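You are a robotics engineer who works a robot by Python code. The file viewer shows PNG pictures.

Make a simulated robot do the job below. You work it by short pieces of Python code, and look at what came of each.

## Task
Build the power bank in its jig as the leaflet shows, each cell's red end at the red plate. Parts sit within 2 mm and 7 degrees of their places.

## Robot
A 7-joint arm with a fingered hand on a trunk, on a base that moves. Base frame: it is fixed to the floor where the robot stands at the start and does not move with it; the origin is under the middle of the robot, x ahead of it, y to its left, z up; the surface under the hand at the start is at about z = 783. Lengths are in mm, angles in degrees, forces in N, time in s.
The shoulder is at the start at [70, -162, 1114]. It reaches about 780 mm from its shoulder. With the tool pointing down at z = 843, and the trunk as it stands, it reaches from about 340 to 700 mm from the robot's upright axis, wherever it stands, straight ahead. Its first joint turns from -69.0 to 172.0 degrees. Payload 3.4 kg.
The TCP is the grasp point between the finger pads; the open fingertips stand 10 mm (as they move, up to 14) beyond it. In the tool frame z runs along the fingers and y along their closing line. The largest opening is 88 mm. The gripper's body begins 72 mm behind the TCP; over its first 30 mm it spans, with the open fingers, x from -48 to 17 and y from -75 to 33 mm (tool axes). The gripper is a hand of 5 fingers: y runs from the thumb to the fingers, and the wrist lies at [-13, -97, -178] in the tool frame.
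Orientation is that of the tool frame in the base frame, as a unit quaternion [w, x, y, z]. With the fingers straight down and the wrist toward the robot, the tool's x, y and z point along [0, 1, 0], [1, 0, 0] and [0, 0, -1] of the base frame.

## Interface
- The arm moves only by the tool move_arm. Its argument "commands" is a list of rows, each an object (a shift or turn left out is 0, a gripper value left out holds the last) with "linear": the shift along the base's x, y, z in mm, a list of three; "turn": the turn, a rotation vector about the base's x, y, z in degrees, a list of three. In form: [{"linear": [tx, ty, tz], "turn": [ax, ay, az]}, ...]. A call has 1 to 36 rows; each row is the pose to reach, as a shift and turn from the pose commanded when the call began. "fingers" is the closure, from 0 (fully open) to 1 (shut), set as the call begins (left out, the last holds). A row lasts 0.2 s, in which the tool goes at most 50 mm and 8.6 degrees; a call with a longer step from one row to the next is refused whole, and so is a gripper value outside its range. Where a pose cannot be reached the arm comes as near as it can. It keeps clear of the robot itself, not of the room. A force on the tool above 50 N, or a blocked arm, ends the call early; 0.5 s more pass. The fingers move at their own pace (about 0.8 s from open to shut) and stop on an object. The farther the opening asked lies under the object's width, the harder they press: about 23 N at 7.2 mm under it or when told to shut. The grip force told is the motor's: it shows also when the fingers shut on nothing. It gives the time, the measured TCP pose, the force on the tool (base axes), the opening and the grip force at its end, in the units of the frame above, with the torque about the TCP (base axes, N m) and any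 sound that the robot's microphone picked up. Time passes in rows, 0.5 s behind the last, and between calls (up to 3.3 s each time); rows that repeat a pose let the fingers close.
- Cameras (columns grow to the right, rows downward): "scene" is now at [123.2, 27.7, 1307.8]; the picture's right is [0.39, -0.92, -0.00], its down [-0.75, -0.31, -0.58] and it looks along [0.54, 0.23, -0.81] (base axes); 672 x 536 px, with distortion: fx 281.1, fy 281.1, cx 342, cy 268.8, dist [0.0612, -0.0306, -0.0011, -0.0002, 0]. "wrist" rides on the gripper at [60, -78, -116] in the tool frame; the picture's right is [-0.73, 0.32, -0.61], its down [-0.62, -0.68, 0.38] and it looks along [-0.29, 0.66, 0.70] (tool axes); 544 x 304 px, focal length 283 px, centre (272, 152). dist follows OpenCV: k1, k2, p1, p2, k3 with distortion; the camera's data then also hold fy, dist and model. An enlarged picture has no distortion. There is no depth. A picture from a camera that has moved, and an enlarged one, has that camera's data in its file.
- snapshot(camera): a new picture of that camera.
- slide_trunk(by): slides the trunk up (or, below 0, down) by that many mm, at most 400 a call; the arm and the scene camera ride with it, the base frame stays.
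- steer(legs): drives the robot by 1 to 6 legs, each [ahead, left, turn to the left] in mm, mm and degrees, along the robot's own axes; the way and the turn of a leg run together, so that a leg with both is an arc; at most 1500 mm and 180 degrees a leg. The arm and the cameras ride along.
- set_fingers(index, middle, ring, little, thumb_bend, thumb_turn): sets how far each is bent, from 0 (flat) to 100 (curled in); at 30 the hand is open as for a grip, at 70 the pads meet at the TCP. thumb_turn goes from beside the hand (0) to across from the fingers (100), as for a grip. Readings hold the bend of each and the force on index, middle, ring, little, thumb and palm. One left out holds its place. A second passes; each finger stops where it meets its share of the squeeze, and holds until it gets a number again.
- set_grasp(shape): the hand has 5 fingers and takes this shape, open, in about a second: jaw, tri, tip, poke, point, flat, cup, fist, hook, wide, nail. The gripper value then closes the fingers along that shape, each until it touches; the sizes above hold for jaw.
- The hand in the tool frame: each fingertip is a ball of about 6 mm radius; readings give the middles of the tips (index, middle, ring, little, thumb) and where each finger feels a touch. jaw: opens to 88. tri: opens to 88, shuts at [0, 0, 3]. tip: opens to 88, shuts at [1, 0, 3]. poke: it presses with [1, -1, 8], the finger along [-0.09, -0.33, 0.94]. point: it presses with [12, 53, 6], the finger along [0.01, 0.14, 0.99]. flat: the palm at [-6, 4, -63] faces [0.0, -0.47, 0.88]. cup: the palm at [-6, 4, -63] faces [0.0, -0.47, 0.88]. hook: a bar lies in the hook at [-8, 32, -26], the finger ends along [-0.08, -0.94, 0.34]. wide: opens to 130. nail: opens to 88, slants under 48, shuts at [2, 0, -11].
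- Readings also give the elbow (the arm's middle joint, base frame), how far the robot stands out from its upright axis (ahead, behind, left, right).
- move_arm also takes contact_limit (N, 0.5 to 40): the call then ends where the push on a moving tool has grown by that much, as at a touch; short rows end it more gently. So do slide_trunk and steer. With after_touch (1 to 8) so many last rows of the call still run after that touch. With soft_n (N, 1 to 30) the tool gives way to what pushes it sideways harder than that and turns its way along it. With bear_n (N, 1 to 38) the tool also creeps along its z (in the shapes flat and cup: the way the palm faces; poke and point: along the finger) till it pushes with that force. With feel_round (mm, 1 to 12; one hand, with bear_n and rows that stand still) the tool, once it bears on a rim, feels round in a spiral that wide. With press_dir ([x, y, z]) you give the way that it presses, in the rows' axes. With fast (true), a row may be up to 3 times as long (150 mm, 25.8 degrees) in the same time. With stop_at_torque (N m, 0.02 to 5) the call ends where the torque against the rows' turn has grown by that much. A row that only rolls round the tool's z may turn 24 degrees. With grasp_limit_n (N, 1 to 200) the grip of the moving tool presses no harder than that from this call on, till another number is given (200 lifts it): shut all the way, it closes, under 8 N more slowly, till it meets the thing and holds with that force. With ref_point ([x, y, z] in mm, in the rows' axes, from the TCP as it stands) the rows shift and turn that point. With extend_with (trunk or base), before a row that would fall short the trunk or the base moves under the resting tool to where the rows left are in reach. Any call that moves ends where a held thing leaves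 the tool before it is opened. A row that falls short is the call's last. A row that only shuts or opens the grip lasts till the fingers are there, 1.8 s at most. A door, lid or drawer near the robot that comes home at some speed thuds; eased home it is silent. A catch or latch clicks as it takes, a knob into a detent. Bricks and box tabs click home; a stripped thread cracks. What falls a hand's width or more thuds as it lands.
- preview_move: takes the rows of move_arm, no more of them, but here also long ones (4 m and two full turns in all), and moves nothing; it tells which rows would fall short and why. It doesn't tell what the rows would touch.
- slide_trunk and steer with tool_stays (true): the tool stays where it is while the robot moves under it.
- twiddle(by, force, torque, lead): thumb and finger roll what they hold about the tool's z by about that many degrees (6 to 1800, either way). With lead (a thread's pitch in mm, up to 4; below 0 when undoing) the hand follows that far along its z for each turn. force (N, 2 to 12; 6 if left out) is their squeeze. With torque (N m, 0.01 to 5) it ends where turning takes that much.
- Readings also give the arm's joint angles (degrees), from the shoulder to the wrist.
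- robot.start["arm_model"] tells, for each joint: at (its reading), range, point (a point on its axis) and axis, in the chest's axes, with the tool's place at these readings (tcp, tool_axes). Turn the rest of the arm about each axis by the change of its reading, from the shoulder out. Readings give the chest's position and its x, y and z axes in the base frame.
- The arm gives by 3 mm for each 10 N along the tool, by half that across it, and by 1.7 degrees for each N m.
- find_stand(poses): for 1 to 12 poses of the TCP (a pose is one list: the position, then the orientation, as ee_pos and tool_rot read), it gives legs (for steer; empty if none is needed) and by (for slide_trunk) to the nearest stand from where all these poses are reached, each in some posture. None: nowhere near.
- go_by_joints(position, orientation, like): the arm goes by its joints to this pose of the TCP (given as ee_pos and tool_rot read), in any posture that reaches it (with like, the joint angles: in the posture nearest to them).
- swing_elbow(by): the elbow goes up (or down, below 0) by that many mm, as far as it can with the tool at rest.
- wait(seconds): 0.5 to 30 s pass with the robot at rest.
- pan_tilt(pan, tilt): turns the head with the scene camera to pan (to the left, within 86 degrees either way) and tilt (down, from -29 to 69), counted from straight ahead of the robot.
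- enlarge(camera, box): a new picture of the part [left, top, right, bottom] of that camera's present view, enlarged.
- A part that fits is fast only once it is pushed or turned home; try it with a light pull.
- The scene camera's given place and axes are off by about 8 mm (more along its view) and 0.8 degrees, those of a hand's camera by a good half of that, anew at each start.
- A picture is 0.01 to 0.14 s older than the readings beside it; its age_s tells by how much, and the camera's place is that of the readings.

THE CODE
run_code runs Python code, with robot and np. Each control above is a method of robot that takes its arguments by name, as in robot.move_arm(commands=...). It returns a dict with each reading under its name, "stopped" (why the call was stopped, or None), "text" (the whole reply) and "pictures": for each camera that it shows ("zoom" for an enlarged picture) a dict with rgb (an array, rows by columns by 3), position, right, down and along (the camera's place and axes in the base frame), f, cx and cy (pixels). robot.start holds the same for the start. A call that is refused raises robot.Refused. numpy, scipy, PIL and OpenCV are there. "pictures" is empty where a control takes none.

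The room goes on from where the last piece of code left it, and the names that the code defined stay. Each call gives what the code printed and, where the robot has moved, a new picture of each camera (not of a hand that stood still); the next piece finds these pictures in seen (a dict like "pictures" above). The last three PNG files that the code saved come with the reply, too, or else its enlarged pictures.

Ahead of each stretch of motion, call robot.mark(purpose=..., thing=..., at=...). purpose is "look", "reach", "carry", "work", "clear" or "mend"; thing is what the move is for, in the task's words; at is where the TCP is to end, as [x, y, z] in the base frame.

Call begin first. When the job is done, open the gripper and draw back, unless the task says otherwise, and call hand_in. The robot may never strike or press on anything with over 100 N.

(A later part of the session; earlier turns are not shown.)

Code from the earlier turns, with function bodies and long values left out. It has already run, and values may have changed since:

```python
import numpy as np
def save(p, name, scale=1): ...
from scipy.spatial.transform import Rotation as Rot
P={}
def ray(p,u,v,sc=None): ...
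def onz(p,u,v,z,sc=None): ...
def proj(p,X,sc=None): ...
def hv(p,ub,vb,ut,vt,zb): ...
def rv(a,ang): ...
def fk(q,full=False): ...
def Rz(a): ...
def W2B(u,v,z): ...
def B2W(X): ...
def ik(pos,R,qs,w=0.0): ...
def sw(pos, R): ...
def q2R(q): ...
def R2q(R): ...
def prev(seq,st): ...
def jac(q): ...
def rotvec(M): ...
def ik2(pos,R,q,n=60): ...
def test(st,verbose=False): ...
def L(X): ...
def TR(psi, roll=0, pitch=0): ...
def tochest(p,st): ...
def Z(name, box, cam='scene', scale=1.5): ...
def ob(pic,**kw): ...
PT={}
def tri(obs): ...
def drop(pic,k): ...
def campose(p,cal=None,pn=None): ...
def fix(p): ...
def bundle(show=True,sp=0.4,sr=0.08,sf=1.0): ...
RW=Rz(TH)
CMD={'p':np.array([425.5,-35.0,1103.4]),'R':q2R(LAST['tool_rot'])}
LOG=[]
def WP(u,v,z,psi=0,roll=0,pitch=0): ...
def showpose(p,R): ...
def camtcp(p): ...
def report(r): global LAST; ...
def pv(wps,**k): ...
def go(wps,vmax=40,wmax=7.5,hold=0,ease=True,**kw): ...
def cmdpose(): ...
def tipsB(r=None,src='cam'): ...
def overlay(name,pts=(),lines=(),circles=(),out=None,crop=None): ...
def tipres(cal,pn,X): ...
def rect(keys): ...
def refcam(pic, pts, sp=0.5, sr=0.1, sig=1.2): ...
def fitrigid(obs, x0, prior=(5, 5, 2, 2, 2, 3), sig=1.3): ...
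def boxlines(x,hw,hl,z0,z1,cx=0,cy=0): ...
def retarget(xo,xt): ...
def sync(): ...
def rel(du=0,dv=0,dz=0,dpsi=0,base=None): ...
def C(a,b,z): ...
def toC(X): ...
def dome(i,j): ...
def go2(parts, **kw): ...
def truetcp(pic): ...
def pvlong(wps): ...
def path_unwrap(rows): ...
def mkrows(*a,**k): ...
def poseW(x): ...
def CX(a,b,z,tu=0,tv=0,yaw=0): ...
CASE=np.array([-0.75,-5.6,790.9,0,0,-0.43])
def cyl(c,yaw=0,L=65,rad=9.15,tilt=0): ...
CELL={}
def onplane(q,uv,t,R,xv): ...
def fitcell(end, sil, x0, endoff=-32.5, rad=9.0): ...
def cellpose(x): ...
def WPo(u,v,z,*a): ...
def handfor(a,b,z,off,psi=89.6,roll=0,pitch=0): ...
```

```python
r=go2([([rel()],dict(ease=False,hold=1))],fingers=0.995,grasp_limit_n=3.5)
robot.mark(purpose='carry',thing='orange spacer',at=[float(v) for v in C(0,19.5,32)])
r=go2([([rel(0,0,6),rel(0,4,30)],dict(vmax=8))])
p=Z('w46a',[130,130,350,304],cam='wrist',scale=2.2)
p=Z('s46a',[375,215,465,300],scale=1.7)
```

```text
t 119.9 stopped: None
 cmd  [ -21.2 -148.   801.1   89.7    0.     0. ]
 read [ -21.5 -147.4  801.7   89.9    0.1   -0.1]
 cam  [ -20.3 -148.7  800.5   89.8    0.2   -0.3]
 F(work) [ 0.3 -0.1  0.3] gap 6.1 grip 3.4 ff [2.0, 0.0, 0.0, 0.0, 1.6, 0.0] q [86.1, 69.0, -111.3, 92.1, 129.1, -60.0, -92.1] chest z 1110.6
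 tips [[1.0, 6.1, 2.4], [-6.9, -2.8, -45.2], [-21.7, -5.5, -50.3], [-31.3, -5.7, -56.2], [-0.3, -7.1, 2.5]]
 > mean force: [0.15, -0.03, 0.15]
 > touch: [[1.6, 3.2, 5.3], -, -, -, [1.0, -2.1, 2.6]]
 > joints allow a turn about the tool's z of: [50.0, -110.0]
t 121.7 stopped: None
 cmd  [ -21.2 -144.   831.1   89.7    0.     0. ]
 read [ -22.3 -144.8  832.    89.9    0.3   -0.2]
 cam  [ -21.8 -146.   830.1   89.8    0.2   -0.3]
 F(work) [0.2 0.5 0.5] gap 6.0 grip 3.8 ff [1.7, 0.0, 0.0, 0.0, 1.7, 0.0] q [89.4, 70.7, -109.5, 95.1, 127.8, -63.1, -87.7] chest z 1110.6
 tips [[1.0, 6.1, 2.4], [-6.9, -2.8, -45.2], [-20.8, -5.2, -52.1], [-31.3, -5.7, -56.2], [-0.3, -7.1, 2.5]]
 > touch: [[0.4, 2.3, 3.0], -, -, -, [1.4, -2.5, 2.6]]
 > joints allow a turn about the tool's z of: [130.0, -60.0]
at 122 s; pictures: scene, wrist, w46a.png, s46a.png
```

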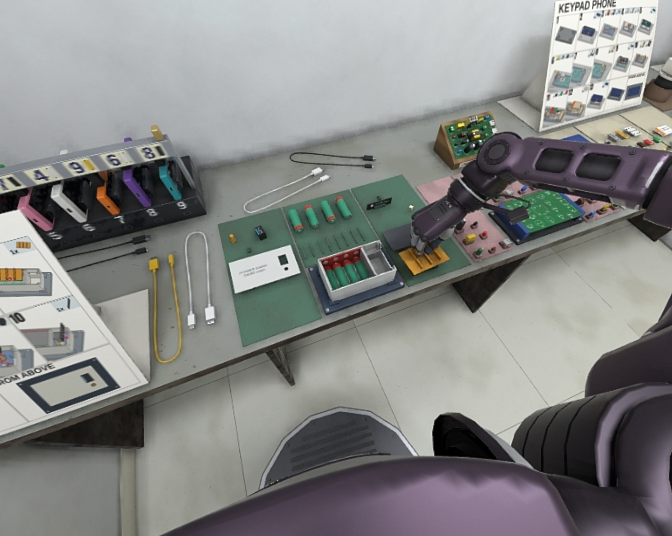

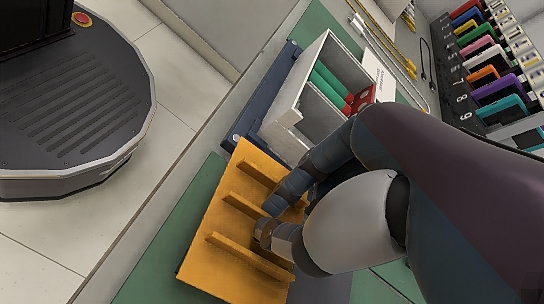

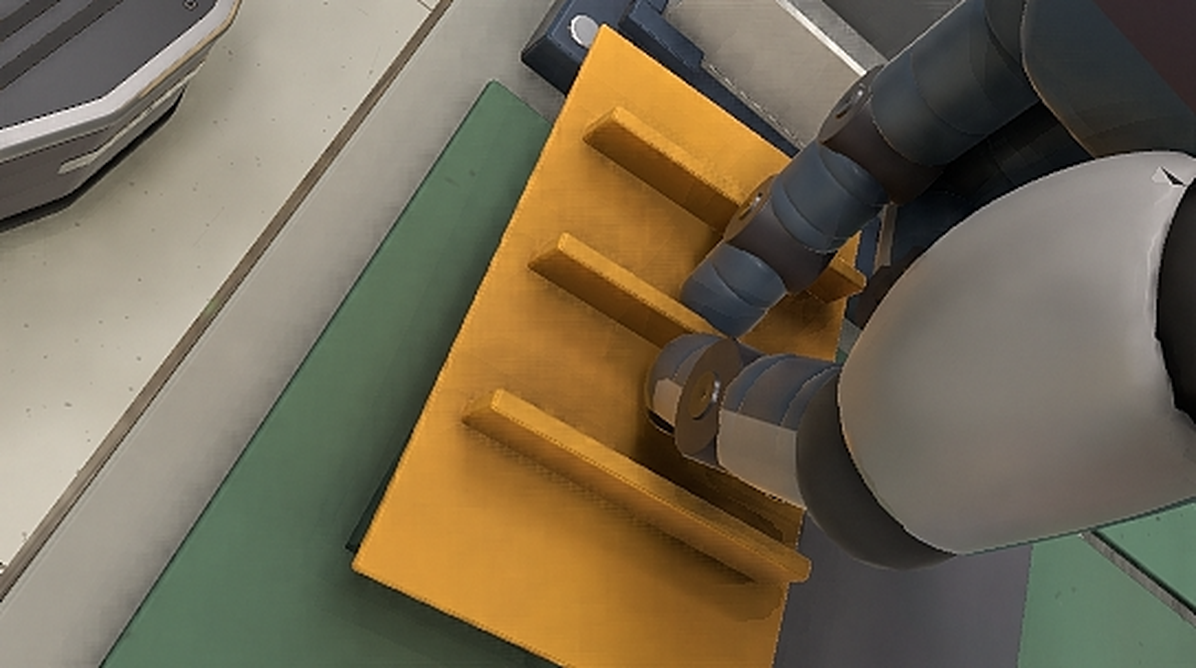

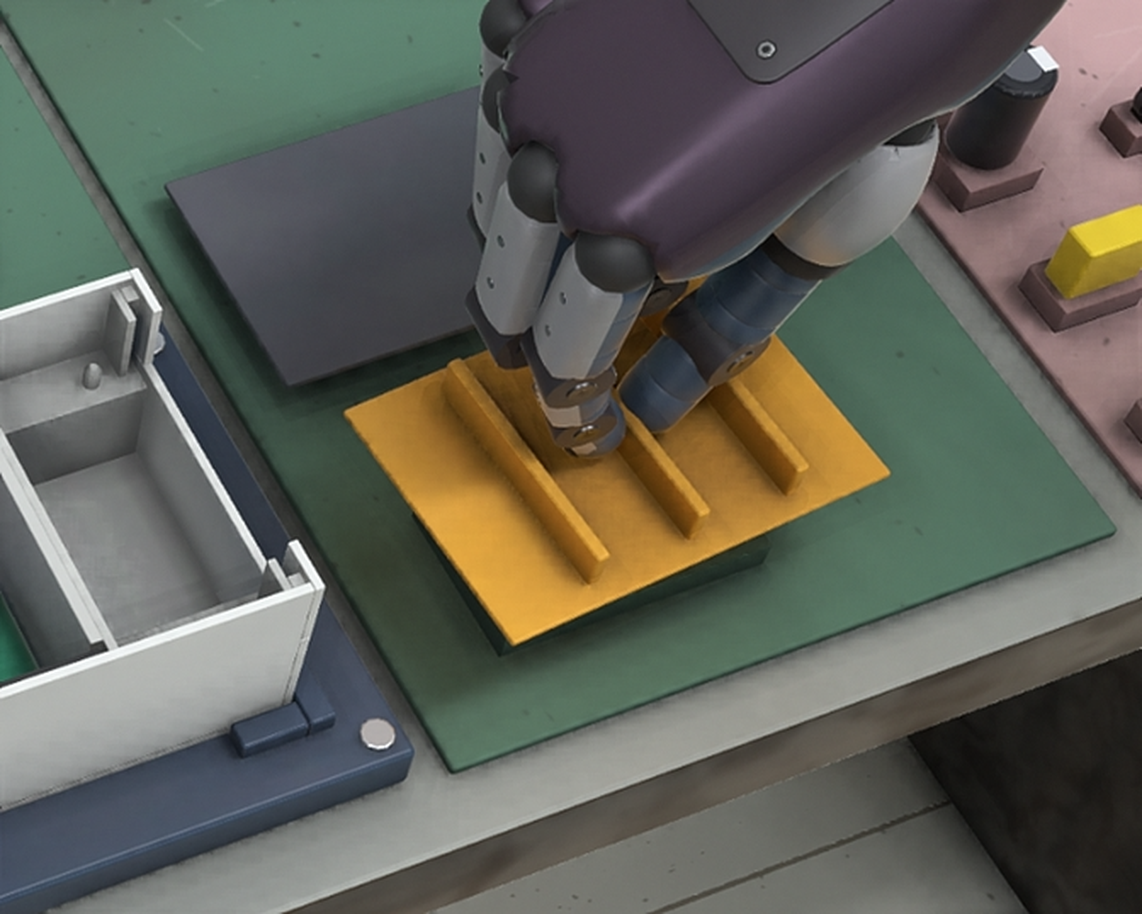

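```python
refcam('s46a',dict(sNR=(377,734),CFR=(137,268),CNR=(326,590),padFL=(165,187),padNL=(290,385)))
SW,SL=28.8,42.3
obsw=[((-SW,SL,0),(604,24)),((-SW,-SL,0),(354,566))]
obs=[('s46a',(SW,SL,0),(344,411)),('s46a',(-SW,SL,0),(514,642)),('s46a',(-SW,-SL,0),(890,472))]+[('w46a',m,uv) for m,uv in obsw]
x=fitrigid(obs,[-22,-146,820,0,0,4],prior=(5,5,3,5,5,8))
w=retarget(x,CX(0,19.55,48.5))
print(showpose(*w))
r=go([rel(2,6,22),(rel(0,-100,10,base=w)[0],w[1]),rel(0,-12,6,base=w),w],vmax=22,hold=1)
p=Z('w47a',[130,90,370,304],cam='wrist',scale=2.2); overlay('w47a',pts=[PT[k] for k in ['sNL','CNL','iwLn','iwRn','CFL']])
p=Z('s47a',[300,225,405,315],scale=1.9)
```

```text
refcam ('scene', 72) [ 0.15 -0.07  0.03 -0.05 -0.04  0.01] before [ 1.4 -4.   0.6 -2.4 -0.8 -5.8  1.  -5.9 -1.  -2.6] after [ 1.2  0.2  0.4  1.7 -1.  -1.6  0.8 -1.9 -1.3  1.5]
fit [ -23.59 -146.04  819.86   -0.31   -0.66    4.25] +- [0.11 0.12 0.28 0.28 0.53 0.16] res [2.3 0.7 0.8 1.1 0.6 3.  1.4 0.8 2.4 0.2]
[  2.1  15.7 850.7  85.    0.7  -0.3]
t 124.1 stopped: None
 cmd  [  2.1  15.7 850.7  85.    0.7  -0.3]
 read [  1.8  14.3 850.9  85.1   0.8  -0.6]
 cam  [  2.8  14.6 850.   85.2   0.8  -0.7]
 F(work) [-0.4  0.4 -0.3] gap 6.1 grip 3.3 ff [1.5, 0.2, 0.0, 0.0, 1.7, 0.1] q [91.6, 55.1, -109.4, 110.4, 114.9, -45.3, -51.6] chest z 1111.8
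 tips [[1.0, 6.1, 2.4], [-6.9, -2.8, -45.2], [-20.8, -5.2, -52.1], [-31.3, -5.7, -56.2], [-0.3, -7.1, 2.5]]
 > touch: [[1.3, 0.4, 3.2], -, -, -, [0.7, -1.7, 1.8]]
 > joints allow a turn about the tool's z of: [20.0, -140.0]
at 124 s; pictures: scene, wrist, w47a.png, s47a.png
```

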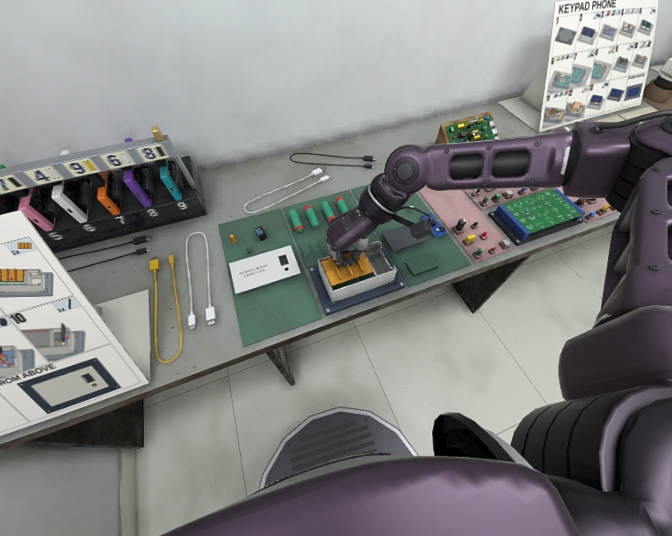

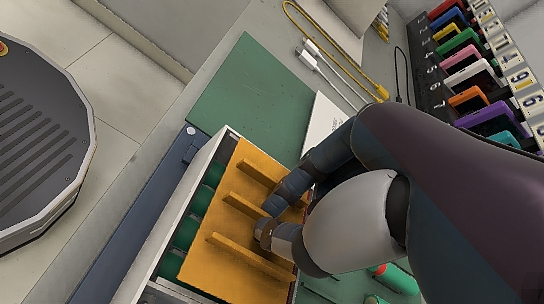

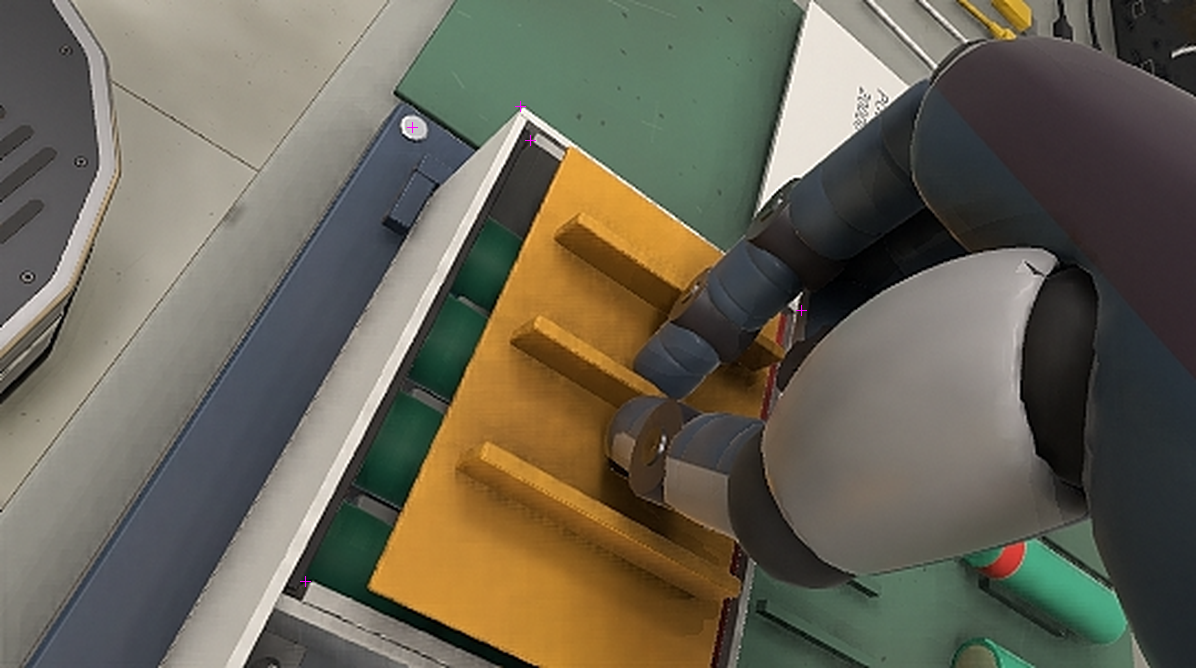

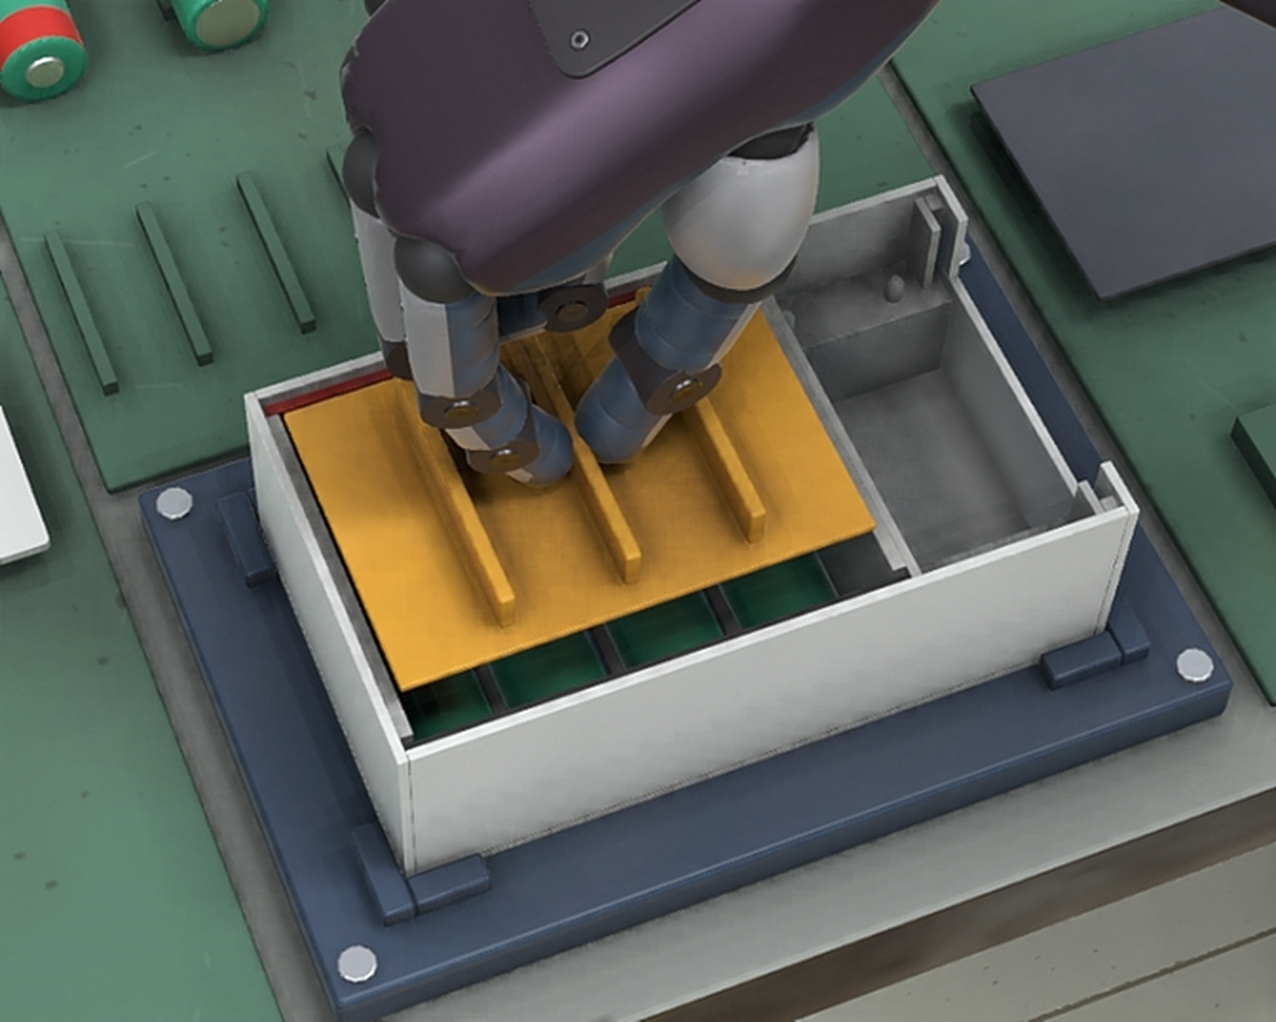

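```python
refcam('s47a',dict(sFL=(173.5,503),sNL=(357,964),sNR=(1194,665),CFL=(244,395),CFR=(940,174),CNR=(1139,509),n5=(44,71)))
refcam('w47a',dict(sNL=(414,127),CNL=(523,106),iwRn=(311,582)),sp=0.6)
obs=[('s47a',(SW,SL,0),(284,414)),('s47a',(-SW,SL,0),(402,686)),('s47a',(-SW,-SL,0),(875,525)),('w47a',(-SW,SL,0),(569,147)),('w47a',(-SW,-SL,0),(370,587))]
x=fitrigid(obs,CX(0,19.55,48.5),prior=(5,5,3,3,3,8)); print(toC(poseW(x)[0]))
w1=retarget(x,CX(0,18.4,44.2,-3.5)); w2=retarget(x,CX(0,20.2,42.8,-3.5)); w3=retarget(x,CX(0,20.1,38,-3))
r=go2([([w1],dict(vmax=3,wmax=2,ease=False)),([w2],dict(ease=False,hold=1)),([w3],dict(vmax=2.5,ease=False))],contact_limit=3)
p=Z('w48a',[130,90,370,304],cam='wrist',scale=2.2)
p=Z('s48a',[300,225,405,315],scale=1.9)
```

```text
refcam ('scene', 73) [ 0.26 -0.18 -0.13 -0.02 -0.02 -0.04] before [ 1.8 -3.   1.3 -4.1  1.5 -4.   1.2 -3.8  2.3 -1.6  0.8 -1.1  2.1 -1.7] after [ 0.1 -0.1 -0.1 -0.8  0.3 -1.5 -0.5 -0.9  0.7  0.8 -0.5  1.4  0.1  1. ]
refcam ('wrist', 73) [-0.47 -0.03 -0.37 -0.    0.02 -0.06] before [-1.7  0.6 -2.7  0.8 -5.6 -0. ] after [ 0.7  0.2  0.2  0.4 -0.8 -0.4]
fit [  0.27  14.3  839.65  -0.43  -0.32  -0.32] +- [0.15 0.11 0.34 0.35 0.5  0.17] res [ 0.6 -0.  -0.9  1.5  0.2 -0.3  1.3 -0.4 -0.2  0.8]
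[ 0.9 19.9 48.7]
t 125.6 stopped: None
 cmd  [  1.3  16.4 839.8  84.9   0.8   2.3]
 read [  2.2  17.1 840.8  85.2   0.8   2.3]
 cam  [  2.5  15.2 840.4  85.3   0.7   2.2]
 F(work) [ 0.2 -0.   0.2] gap 6.2 grip 3.2 ff [1.6, 0.1, 0.0, 0.1, 2.1, 0.0] q [91.9, 53.3, -111.0, 110.6, 111.0, -45.1, -47.9] chest z 1111.8
 tips [[0.5, 5.4, 2.5], [-6.9, -2.8, -45.2], [-20.8, -5.2, -52.1], [-31.3, -5.7, -56.2], [1.3, -6.5, 2.1]]
 > touch: [[0.5, 0.6, 1.3], -, -, -, [1.1, -3.1, 1.2]]
 > joints allow a turn about the tool's z of: [20.0, -140.0]
at 126 s; pictures: scene, wrist, w48a.png, s48a.png
```

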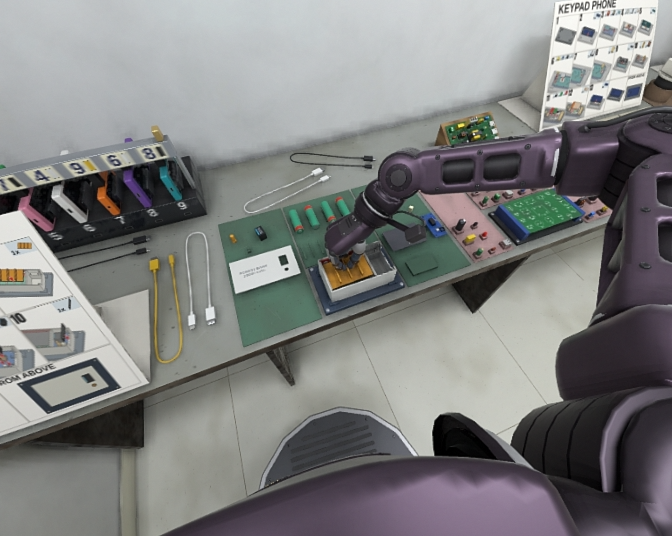

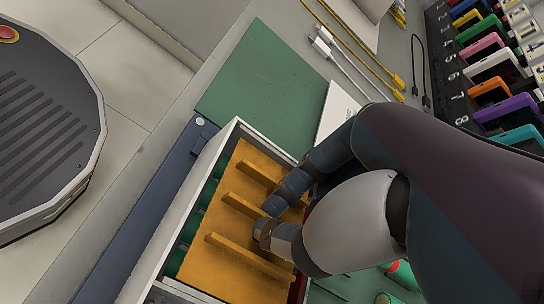

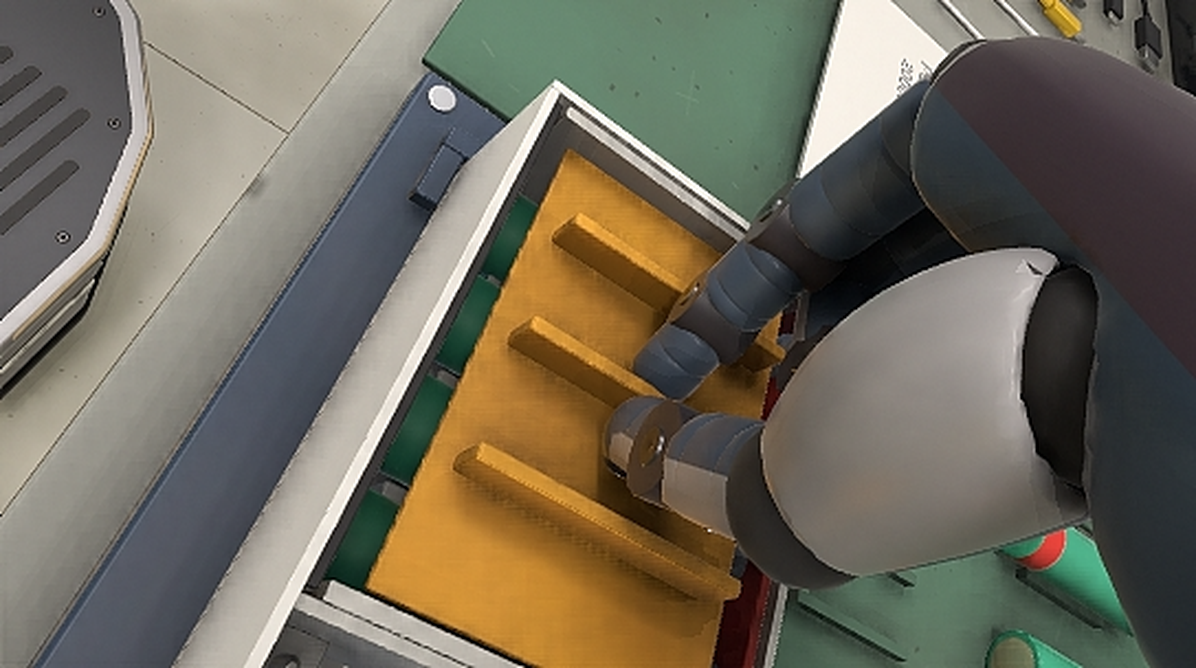

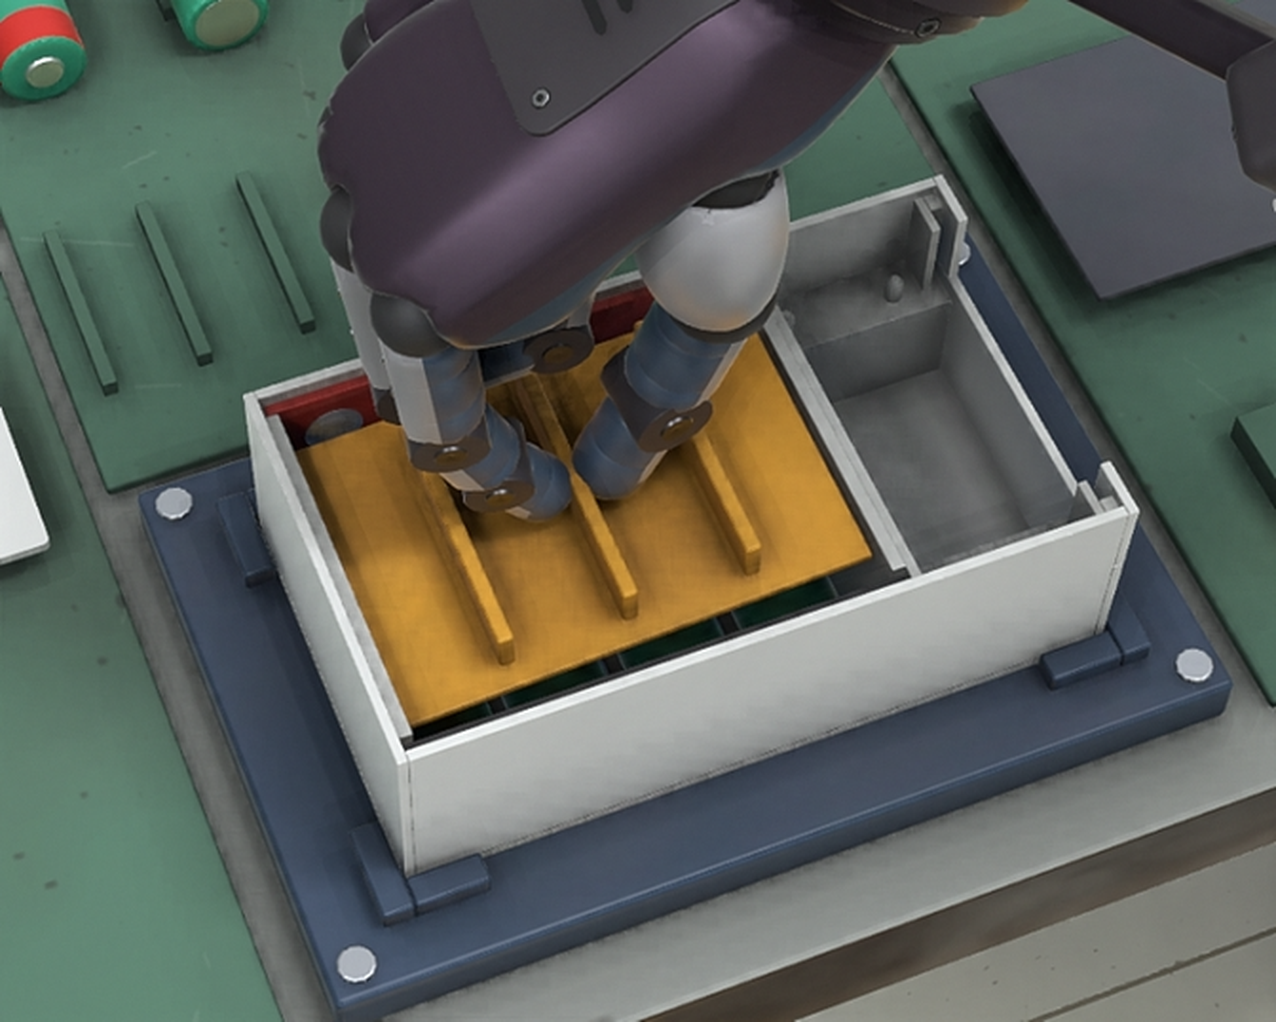

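```python
refcam('s48a',dict(sFL=(173.5,503),sNL=(357,964),sNR=(1194,665),CFL=(244,395),CFR=(940,174),CNR=(1139,509),n5=(43.5,71)))
refcam('w48a',dict(sNL=(441,98),CNL=(555,79),iwRn=(331,579)),sp=0.6)
obs=[('s48a',(-SW,-SL,0),(872,556)),('s48a',(SW,SL,0),(296,453)),('w48a',(-SW,SL,0),(568,148)),('w48a',(-SW,-SL,0),(365,587))]
x=fitrigid(obs,CX(0,20.1,38,-3),prior=(5,2,3,1,1,2)); print(toC(poseW(x)[0]))
w1=retarget(x,CX(0,19.6,30,-0.5)); w2=retarget(x,CX(0,19.55,20.0,0))
r=go2([([w1],dict(vmax=3,wmax=2,ease=False)),([w2],dict(vmax=2,ease=False))],contact_limit=4)
p=Z('w49a',[130,90,370,304],cam='wrist',scale=2.2)
p=Z('s49a',[300,225,405,315],scale=1.9)
```

```text
refcam ('scene', 74) [ 0.29 -0.15 -0.14 -0.02 -0.02 -0.05] before [ 1.6 -2.9  1.1 -4.   1.4 -4.   1.  -3.7  2.1 -1.6  0.6 -1.1  2.4 -1.7] after [-0.  -0.  -0.1 -0.8  0.3 -1.6 -0.7 -0.8  0.6  0.7 -0.6  1.4  0.5  1. ]
refcam ('wrist', 74) [-0.61  0.04 -0.28  0.02  0.01 -0.08] before [-1.1 -0.4 -2.9 -0.1 -6.6 -1.3] after [ 1.3  0.1  0.1  0.4 -1.1 -0.4]
fit [ -0.38  13.94 829.53  -3.42  -0.19  -0.9 ] +- [0.18 0.12 0.37 0.37 0.53 0.19] res [ 1.4 -1.3 -2.8  0.7  1.3  1.2 -1.9 -0.4]
[ 0.2 19.5 38.6]
t 128.1 stopped: stopped in row 8: the force on the tool changed by as much as was asked; the commanded pose now lies on the row's line, as far along as the tool got
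 cmd  [  1.1  15.8 821.3  85.4   1.2  -1.1]
 read [ -0.   16.1 822.4  85.5   1.1  -1.3]
 cam  [  1.2  14.8 822.1  85.5   1.2  -1.5]
 F(work) [ 0.6 -1.   2.1] gap 6.1 grip 3.2 ff [1.5, 0.0, 0.1, 0.1, 3.8, 0.0] q [89.1, 53.7, -112.2, 108.0, 116.4, -41.9, -56.2] chest z 1112.6
 tips [[0.5, 5.4, 2.5], [-6.9, -2.8, -45.2], [-20.8, -5.2, -52.1], [-31.3, -5.7, -56.2], [1.3, -6.5, 2.1]]
 > touch: [[1.4, 0.7, 1.3], -, -, -, [2.0, -5.2, 5.1]]
 > joints allow a turn about the tool's z of: [20.0, -150.0]
 > stopped in row 8: the force on the tool changed by as much as was asked; the commanded pose now lies on the row's line, as far along as the tool got
sync [  1.1  15.8 821.3] -> [  1.2  15.8 823.3]
at 128 s; pictures: scene, wrist, w49a.png, s49a.png
```

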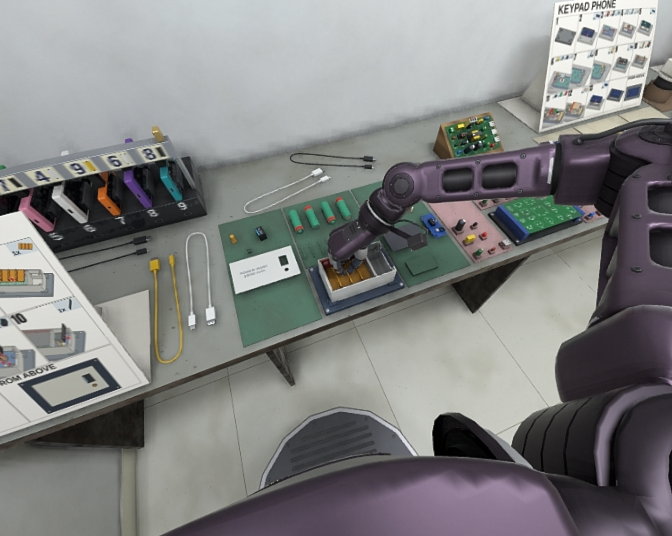

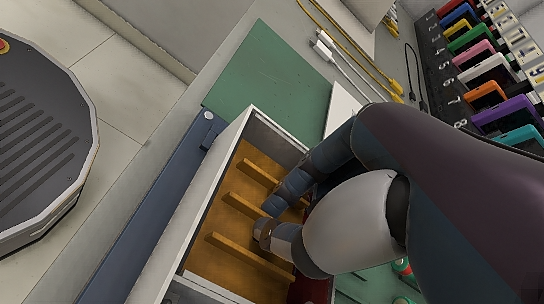

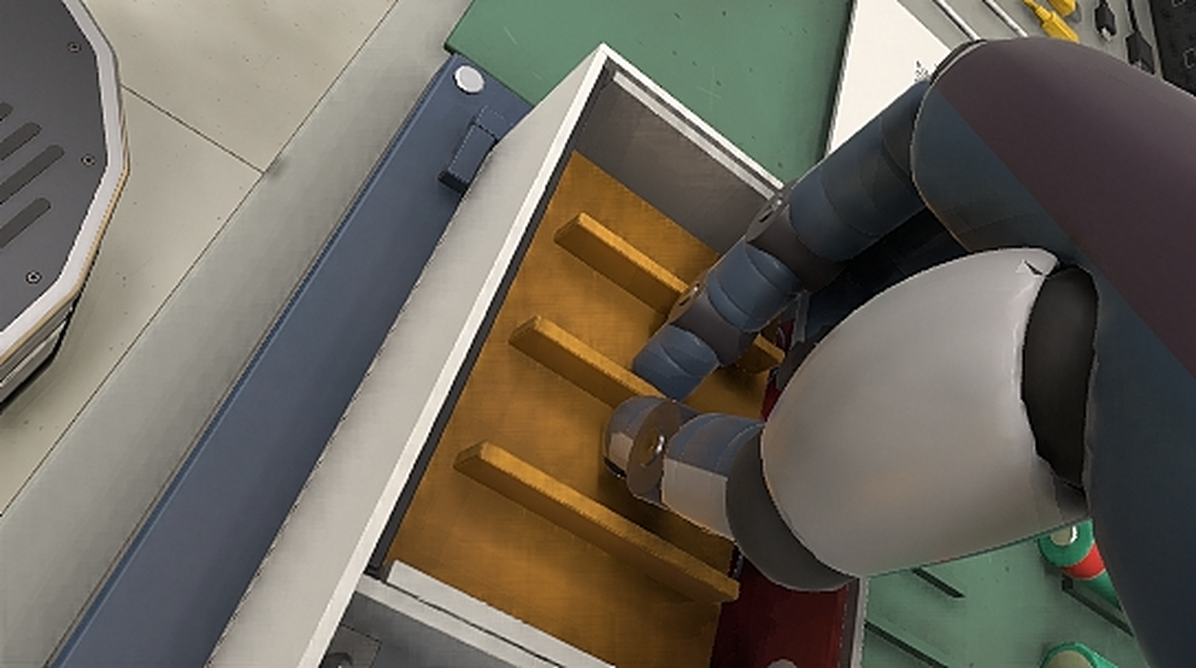

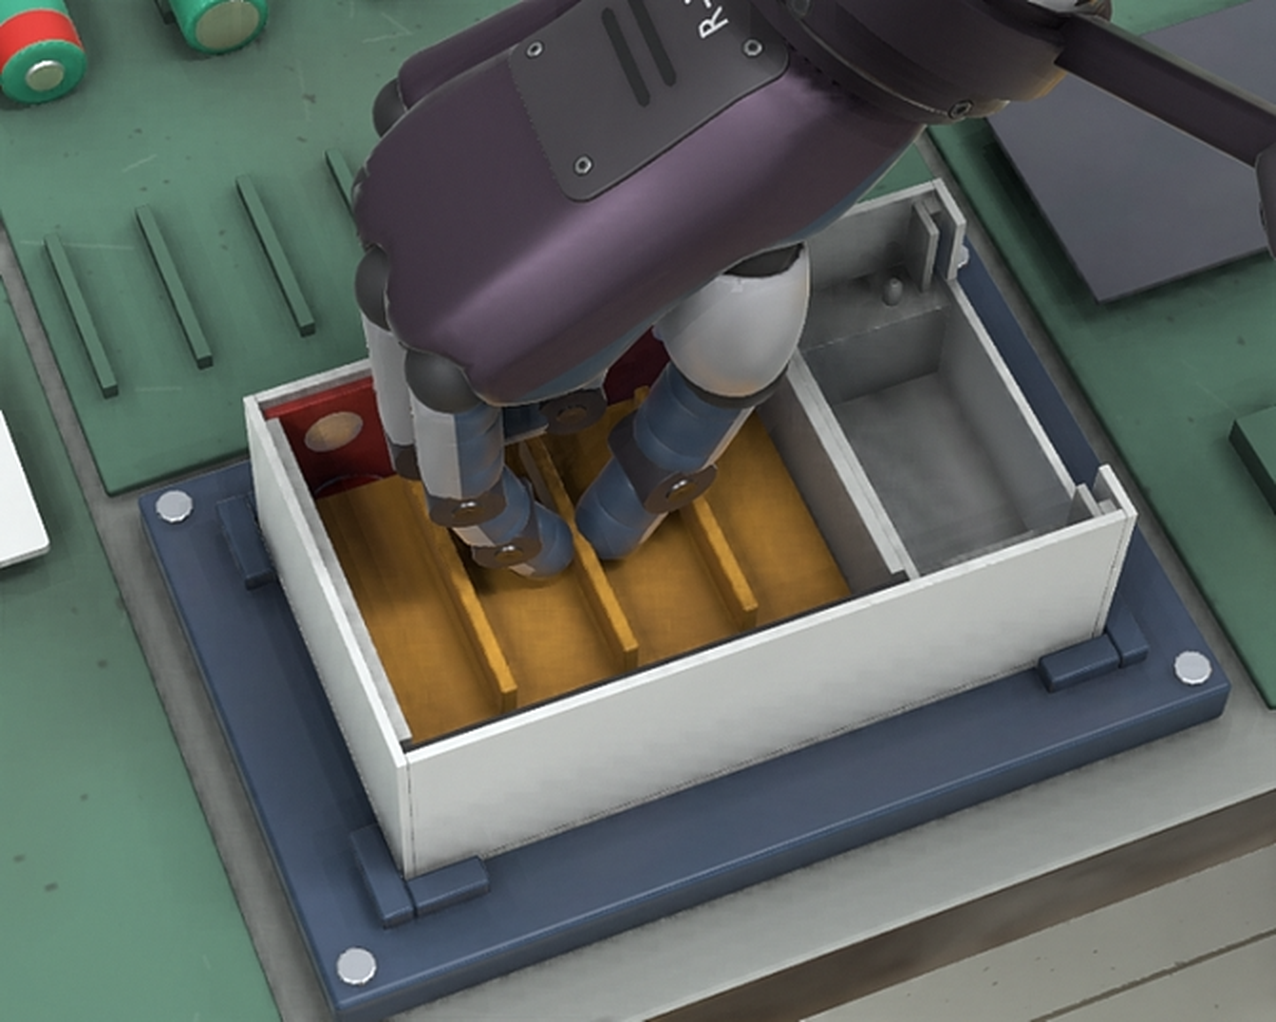

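```python
refcam('s49a',dict(sFL=(173.5,506),sNL=(356,966),sNR=(1192,667),CFL=(244,398),CFR=(938,177),CNR=(1137,512),n5=(44,74)))
refcam('w49a',dict(sNL=(468,79),CNL=(603,42),iwRn=(395,559)),sp=0.6)
for a,b in [((510,688),(583,214)),((631,647),(541,317)),((751,606),(485,443))]:
    print(toC(tri([(fix(P['s49a']),a),(fix(P['w49a']),b)])))
print(toC(onz(fix(P['w49a']),576,151,CASE[2]+21.3)), toC(onz(fix(P['s49a']),322,497,CASE[2]+21.3)),toC(onz(fix(P['s49a']),400,477,CASE[2]+21.3)))
```

```text
refcam ('scene', 75) [ 0.25 -0.16 -0.1  -0.02 -0.02 -0.04] before [ 1.4 -2.9  1.6 -3.6  1.4 -3.2  0.6 -3.3  2.5 -1.   0.5 -0.9  2.  -1.1] after [-0.2 -0.4  0.3 -0.8  0.3 -1.2 -1.  -0.8  1.1  0.9 -0.6  1.1  0.1  1.2]
refcam ('wrist', 75) [-0.14 -0.13  0.49  0.04 -0.03  0.  ] before [ 2.3 -1.6  0.6 -2.6  0.9  0.3] after [ 1.3 -0.1 -0.9 -0.8 -0.1  0.5]
[-25.5  42.1  32.1]
[-25.4  20.1  32.2]
[-25.7  -2.   32.4]
[-27.9  63.   21.3] [29.  57.1 21.3] [27.9 42.6 21.3]
at 128 s; pictures: none, as the robot has not moved
```

```python
robot.mark(purpose='clear',thing='orange spacer',at=[float(v) for v in C(2,20,62)])
r=go2([([rel(0,0,0.5)],dict(ease=False))],fingers=0.86)
r=go2([([rel(0,0,30)],dict(vmax=14,ease=False))])
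c=CELL['e8']
robot.mark(purpose='reach',thing='cell',at=[float(v) for v in W2B(c[0],c[1],795)])
wps=[WPo(50,-5,862,88),WPo(175,-50,840,89.6,-3),WPo(c[0],c[1],812,89.6,-3)]
pv(wps+[WPo(c[0],c[1],795,89.6,-3)])
r=go(wps,fingers=0.69,hold=1,vmax=35)
p=Z('w51a',[140,95,340,290],cam='wrist',scale=2); overlay('w51a',lines=sum([cyl(cc,-0.3,65,9) for k,cc in CELL.items() if k in('e8','n7')],[]))
p=Z('s51a',[300,225,405,315],scale=1.9)
```

```text
t 129.2 stopped: None
 cmd  [  1.2  15.8 823.8  85.4   1.2  -1.1]
 read [  1.4  15.8 823.4  85.5   1.1  -1.3]
 cam  [  1.2  15.3 822.6  85.6   1.2  -1.5]
 F(work) [ 0.7 -0.  -0.1] gap 12.5 grip 0.0 ff [0.0, 0.0, 0.1, 0.1, 0.0, 0.0] q [89.2, 53.8, -112.1, 108.1, 116.4, -41.9, -56.1] chest z 1112.7
 tips [[-1.0, 11.5, 3.3], [-7.1, -3.7, -41.9], [-21.3, -4.8, -49.5], [-31.4, -6.7, -53.8], [-0.5, -12.5, 2.1]]
 > joints allow a turn about the tool's z of: [20.0, -150.0]
t 130.2 stopped: None
 cmd  [  1.2  15.8 853.8  85.4   1.2  -1.1]
 read [ -0.3  15.5 852.2  85.6   1.   -1.3]
 cam  [ -0.3  15.4 853.2  85.7   1.1  -1.4]
 F(work) [0.5 0.4 0.5] gap 12.5 grip 0.1 ff [0.0, 0.0, 0.0, 0.0, 0.0, 0.1] q [92.4, 55.1, -110.4, 110.3, 116.9, -45.0, -53.3] chest z 1112.7
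 tips [[-0.2, 11.7, 2.8], [-6.7, -2.8, -39.4], [-20.7, -4.4, -46.8], [-31.3, -7.1, -51.4], [-0.3, -13.2, 1.8]]
 > joints allow a turn about the tool's z of: [20.0, -140.0]
8 rows: would fall short: row 8 (row 8: joint 5, 6 at its end (1 is at the shoulder); short by 13.0 mm and 0.0 degrees; the last pose is in reach with the trunk moved by -50.0 mm; with extend_with the robot looks for a place from which the rows are in reach)
t 132.5 stopped: None
 cmd  [190.9 -53.1 812.   89.6  -3.    0. ]
 read [191.4 -52.1 813.2  89.6  -2.7   0. ]
 cam  [192.8 -53.2 812.   89.7  -2.8  -0.2]
 F(work) [ 0.2 -0.1  1.2] gap 26.9 grip 0.1 ff [0.0, 0.0, 0.0, 0.1, 0.0, 0.0] q [79.9, 15.1, -106.7, 13.0, 144.1, -81.9, -106.9] chest z 1109.0
 tips [[-0.3, 19.0, 3.6], [-6.7, -2.8, -39.4], [-20.7, -4.4, -46.8], [-31.3, -7.1, -51.4], [0.3, -20.3, 2.4]]
 > joints allow a turn about the tool's z of: [0.0, 0.0]
at 133 s; pictures: scene, wrist, w51a.png, s51a.png
```

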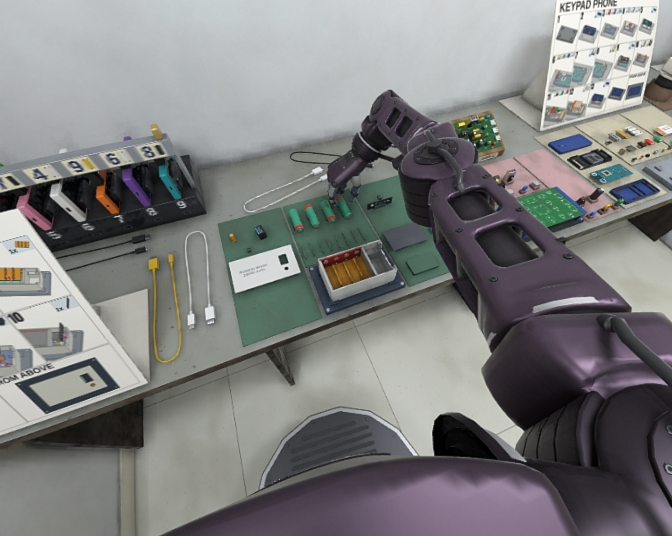

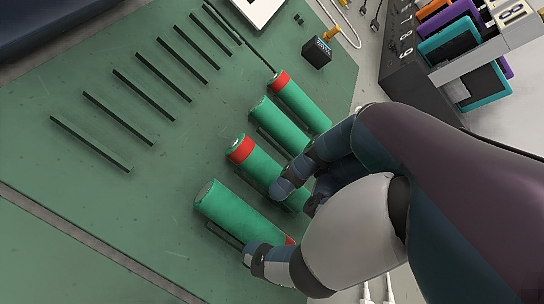

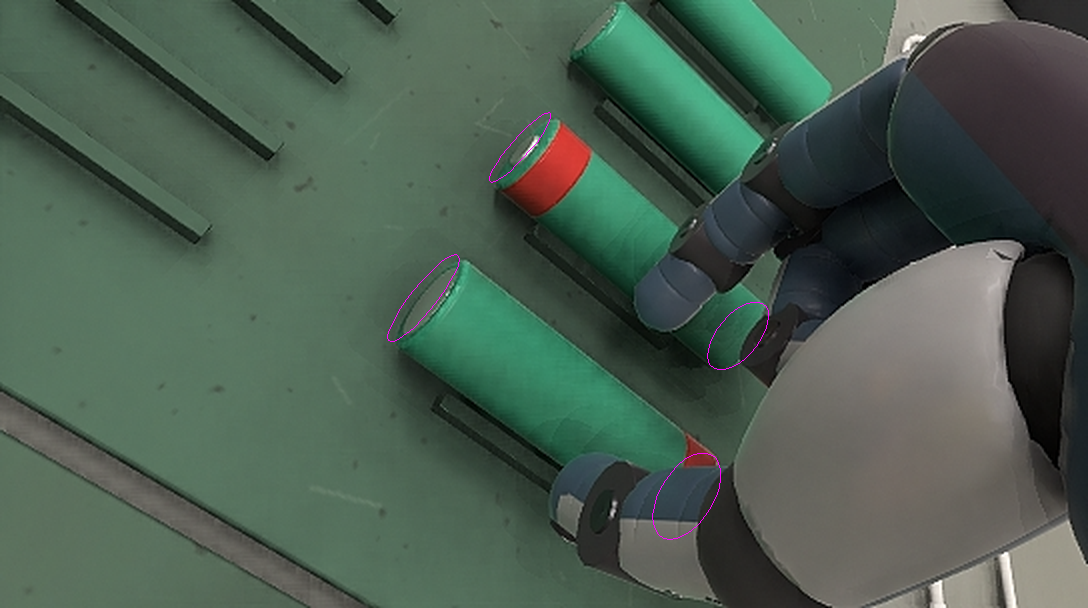

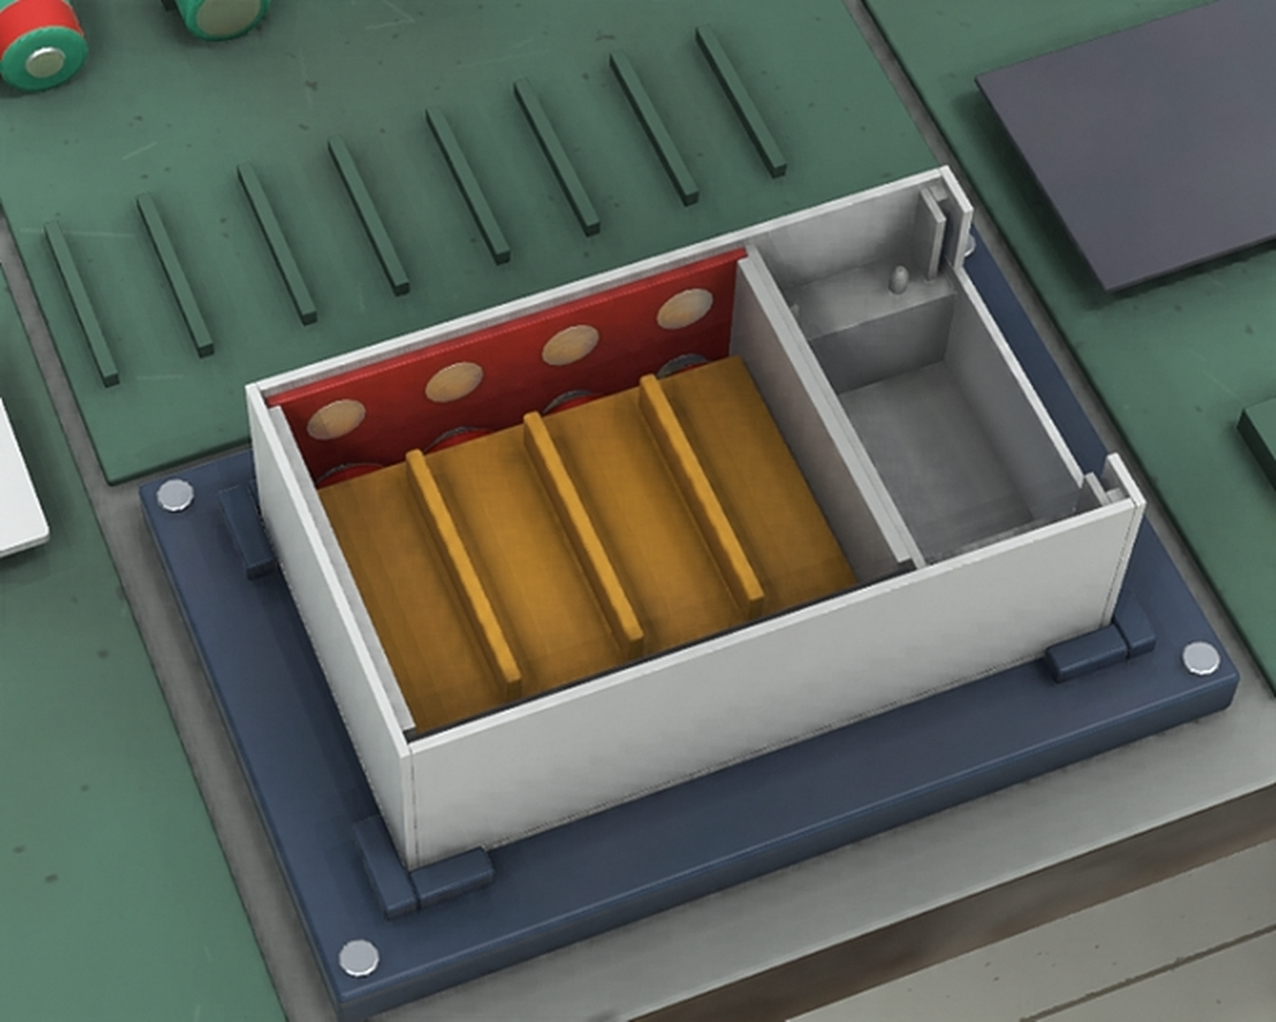

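```python
c=CELL['e8']
for ro in [-8,-12,-16]:
    pv([WP(c[0]-0.3,c[1]+0.6,803,89.6,ro),WP(c[0]-0.3,c[1]+0.6,795,89.6,ro)],vmax=8,wmax=4)
```

```text
4 rows: every row is in reach
5 rows: every row is in reach
6 rows: every row is in reach
at 133 s; pictures: scene, wrist
```

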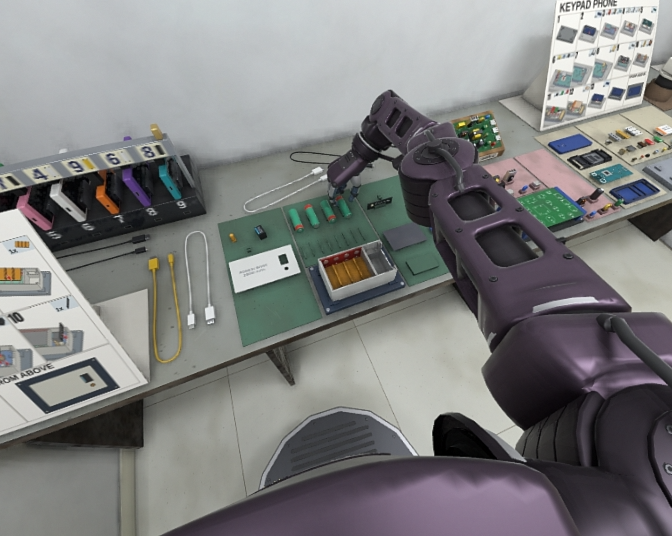

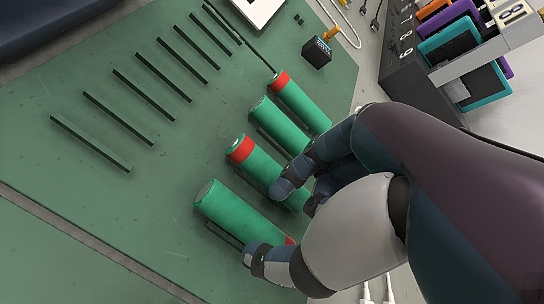

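```python
r=go([WP(c[0]-0.6,c[1]+0.6,803,89.6,-10),WP(c[0]-0.6,c[1]+0.6,795,89.6,-10)],vmax=8,wmax=4)
r=go([rel()],fingers=0.9,grasp_limit_n=7)
def cellheld(c,yaw=-0.3):
    # cell pose as it would be if the hand were exactly at its commanded pose
    t,R=LOG[-1]['cam']; return np.r_[B2W(W2B(*c)+CMD['p']-t),0,0,yaw]
xo=cellheld(c)
w=retarget(xo,CX(0,-12.6,55,-20)); print(showpose(*w))
robot.mark(purpose='carry',thing='cell',at=[float(v) for v in C(0,-12.6,49)])
wps=[rel(-1,0,20),(W2B(150,-45,855),Rot.from_rotvec(RW@[np.radians(-5),0,0]).as_matrix()@CMD['R']),rel(25,-3,14,base=w),w]
pv(wps,vmax=32)
r=go(wps,vmax=32,hold=1)
p=Z('w53a',[140,70,360,270],cam='wrist',scale=2.2); overlay('w53a',pts=[PT[k] for k in ['sNL','CNL','iwLn','iwRn','CFL']])
p=Z('s53a',[300,225,405,315],scale=1.9)
```

```text
t 133.8 stopped: None
 cmd  [189.7 -53.7 795.   89.6 -10.    0. ]
 read [190.6 -52.8 795.4  89.7  -9.5   0. ]
 cam  [190.7 -53.1 795.8  89.7  -9.6  -0.1]
 F(work) [-0.2 -0.3 -0.2] gap 26.9 grip 0.1 ff [0.1, 0.1, 0.1, 0.0, 0.0, 0.1] q [80.5, 27.1, -105.8, 38.9, 141.2, -64.1, -104.2] chest z 1109.7
 tips [[-0.3, 19.0, 3.6], [-6.7, -2.8, -39.4], [-20.7, -4.4, -46.8], [-31.3, -7.1, -51.4], [0.3, -20.3, 2.4]]
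 > joints allow a turn about the tool's z of: [50.0, -10.0]
t 135.1 stopped: None
 cmd  [189.7 -53.7 795.   89.6 -10.    0. ]
 read [190.7 -52.7 795.7  89.8  -9.5   0.1]
 cam  [190.8 -53.1 796.   89.8  -9.6  -0.1]
 F(work) [-0.1  0.2  0. ] gap 14.2 grip 7.5 ff [6.1, 0.1, 0.1, 0.0, 6.1, 0.0] q [80.5, 27.1, -105.9, 39.0, 141.2, -64.1, -104.2] chest z 1109.7
 tips [[-0.6, 12.8, 3.2], [-6.9, -2.9, -43.2], [-21.3, -4.4, -49.3], [-29.4, -6.4, -53.8], [-0.4, -13.5, 1.9]]
 > mean force: [-0.13, -0.22, 0.07]
 > touch: [[0.0, 8.7, 3.9], -, -, -, [0.5, -10.2, 2.0]]
 > joints allow a turn about the tool's z of: [50.0, -10.0]
[ -0.3 -15.6 849.4  89.4 -10.1  19.9]
9 rows: every row is in reach
t 137.4 stopped: None
 cmd  [ -0.3 -15.6 849.4  89.4 -10.1  19.9]
 read [  0.7 -15.9 849.7  89.4  -9.8  19.8]
 cam  [  0.3 -16.7 849.9  89.5  -9.9  19.6]
 F(work) [ 0.  -0.4 -1.1] gap 15.2 grip 6.7 ff [6.9, 0.1, 0.1, 0.0, 6.7, 0.0] q [106.0, 50.5, -123.7, 120.3, 89.8, -47.4, -34.3] chest z 1110.5
 tips [[0.8, 12.0, 2.7], [-6.5, -1.2, -48.9], [-20.7, -4.5, -53.7], [-31.1, -4.5, -58.5], [-0.4, -13.5, 1.9]]
 > touch: [[0.6, 8.3, 3.2], -, -, -, [0.0, -9.5, 1.8]]
 > joints allow a turn about the tool's z of: [70.0, -120.0]
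at 137 s; pictures: scene, wrist, w53a.png, s53a.png
```

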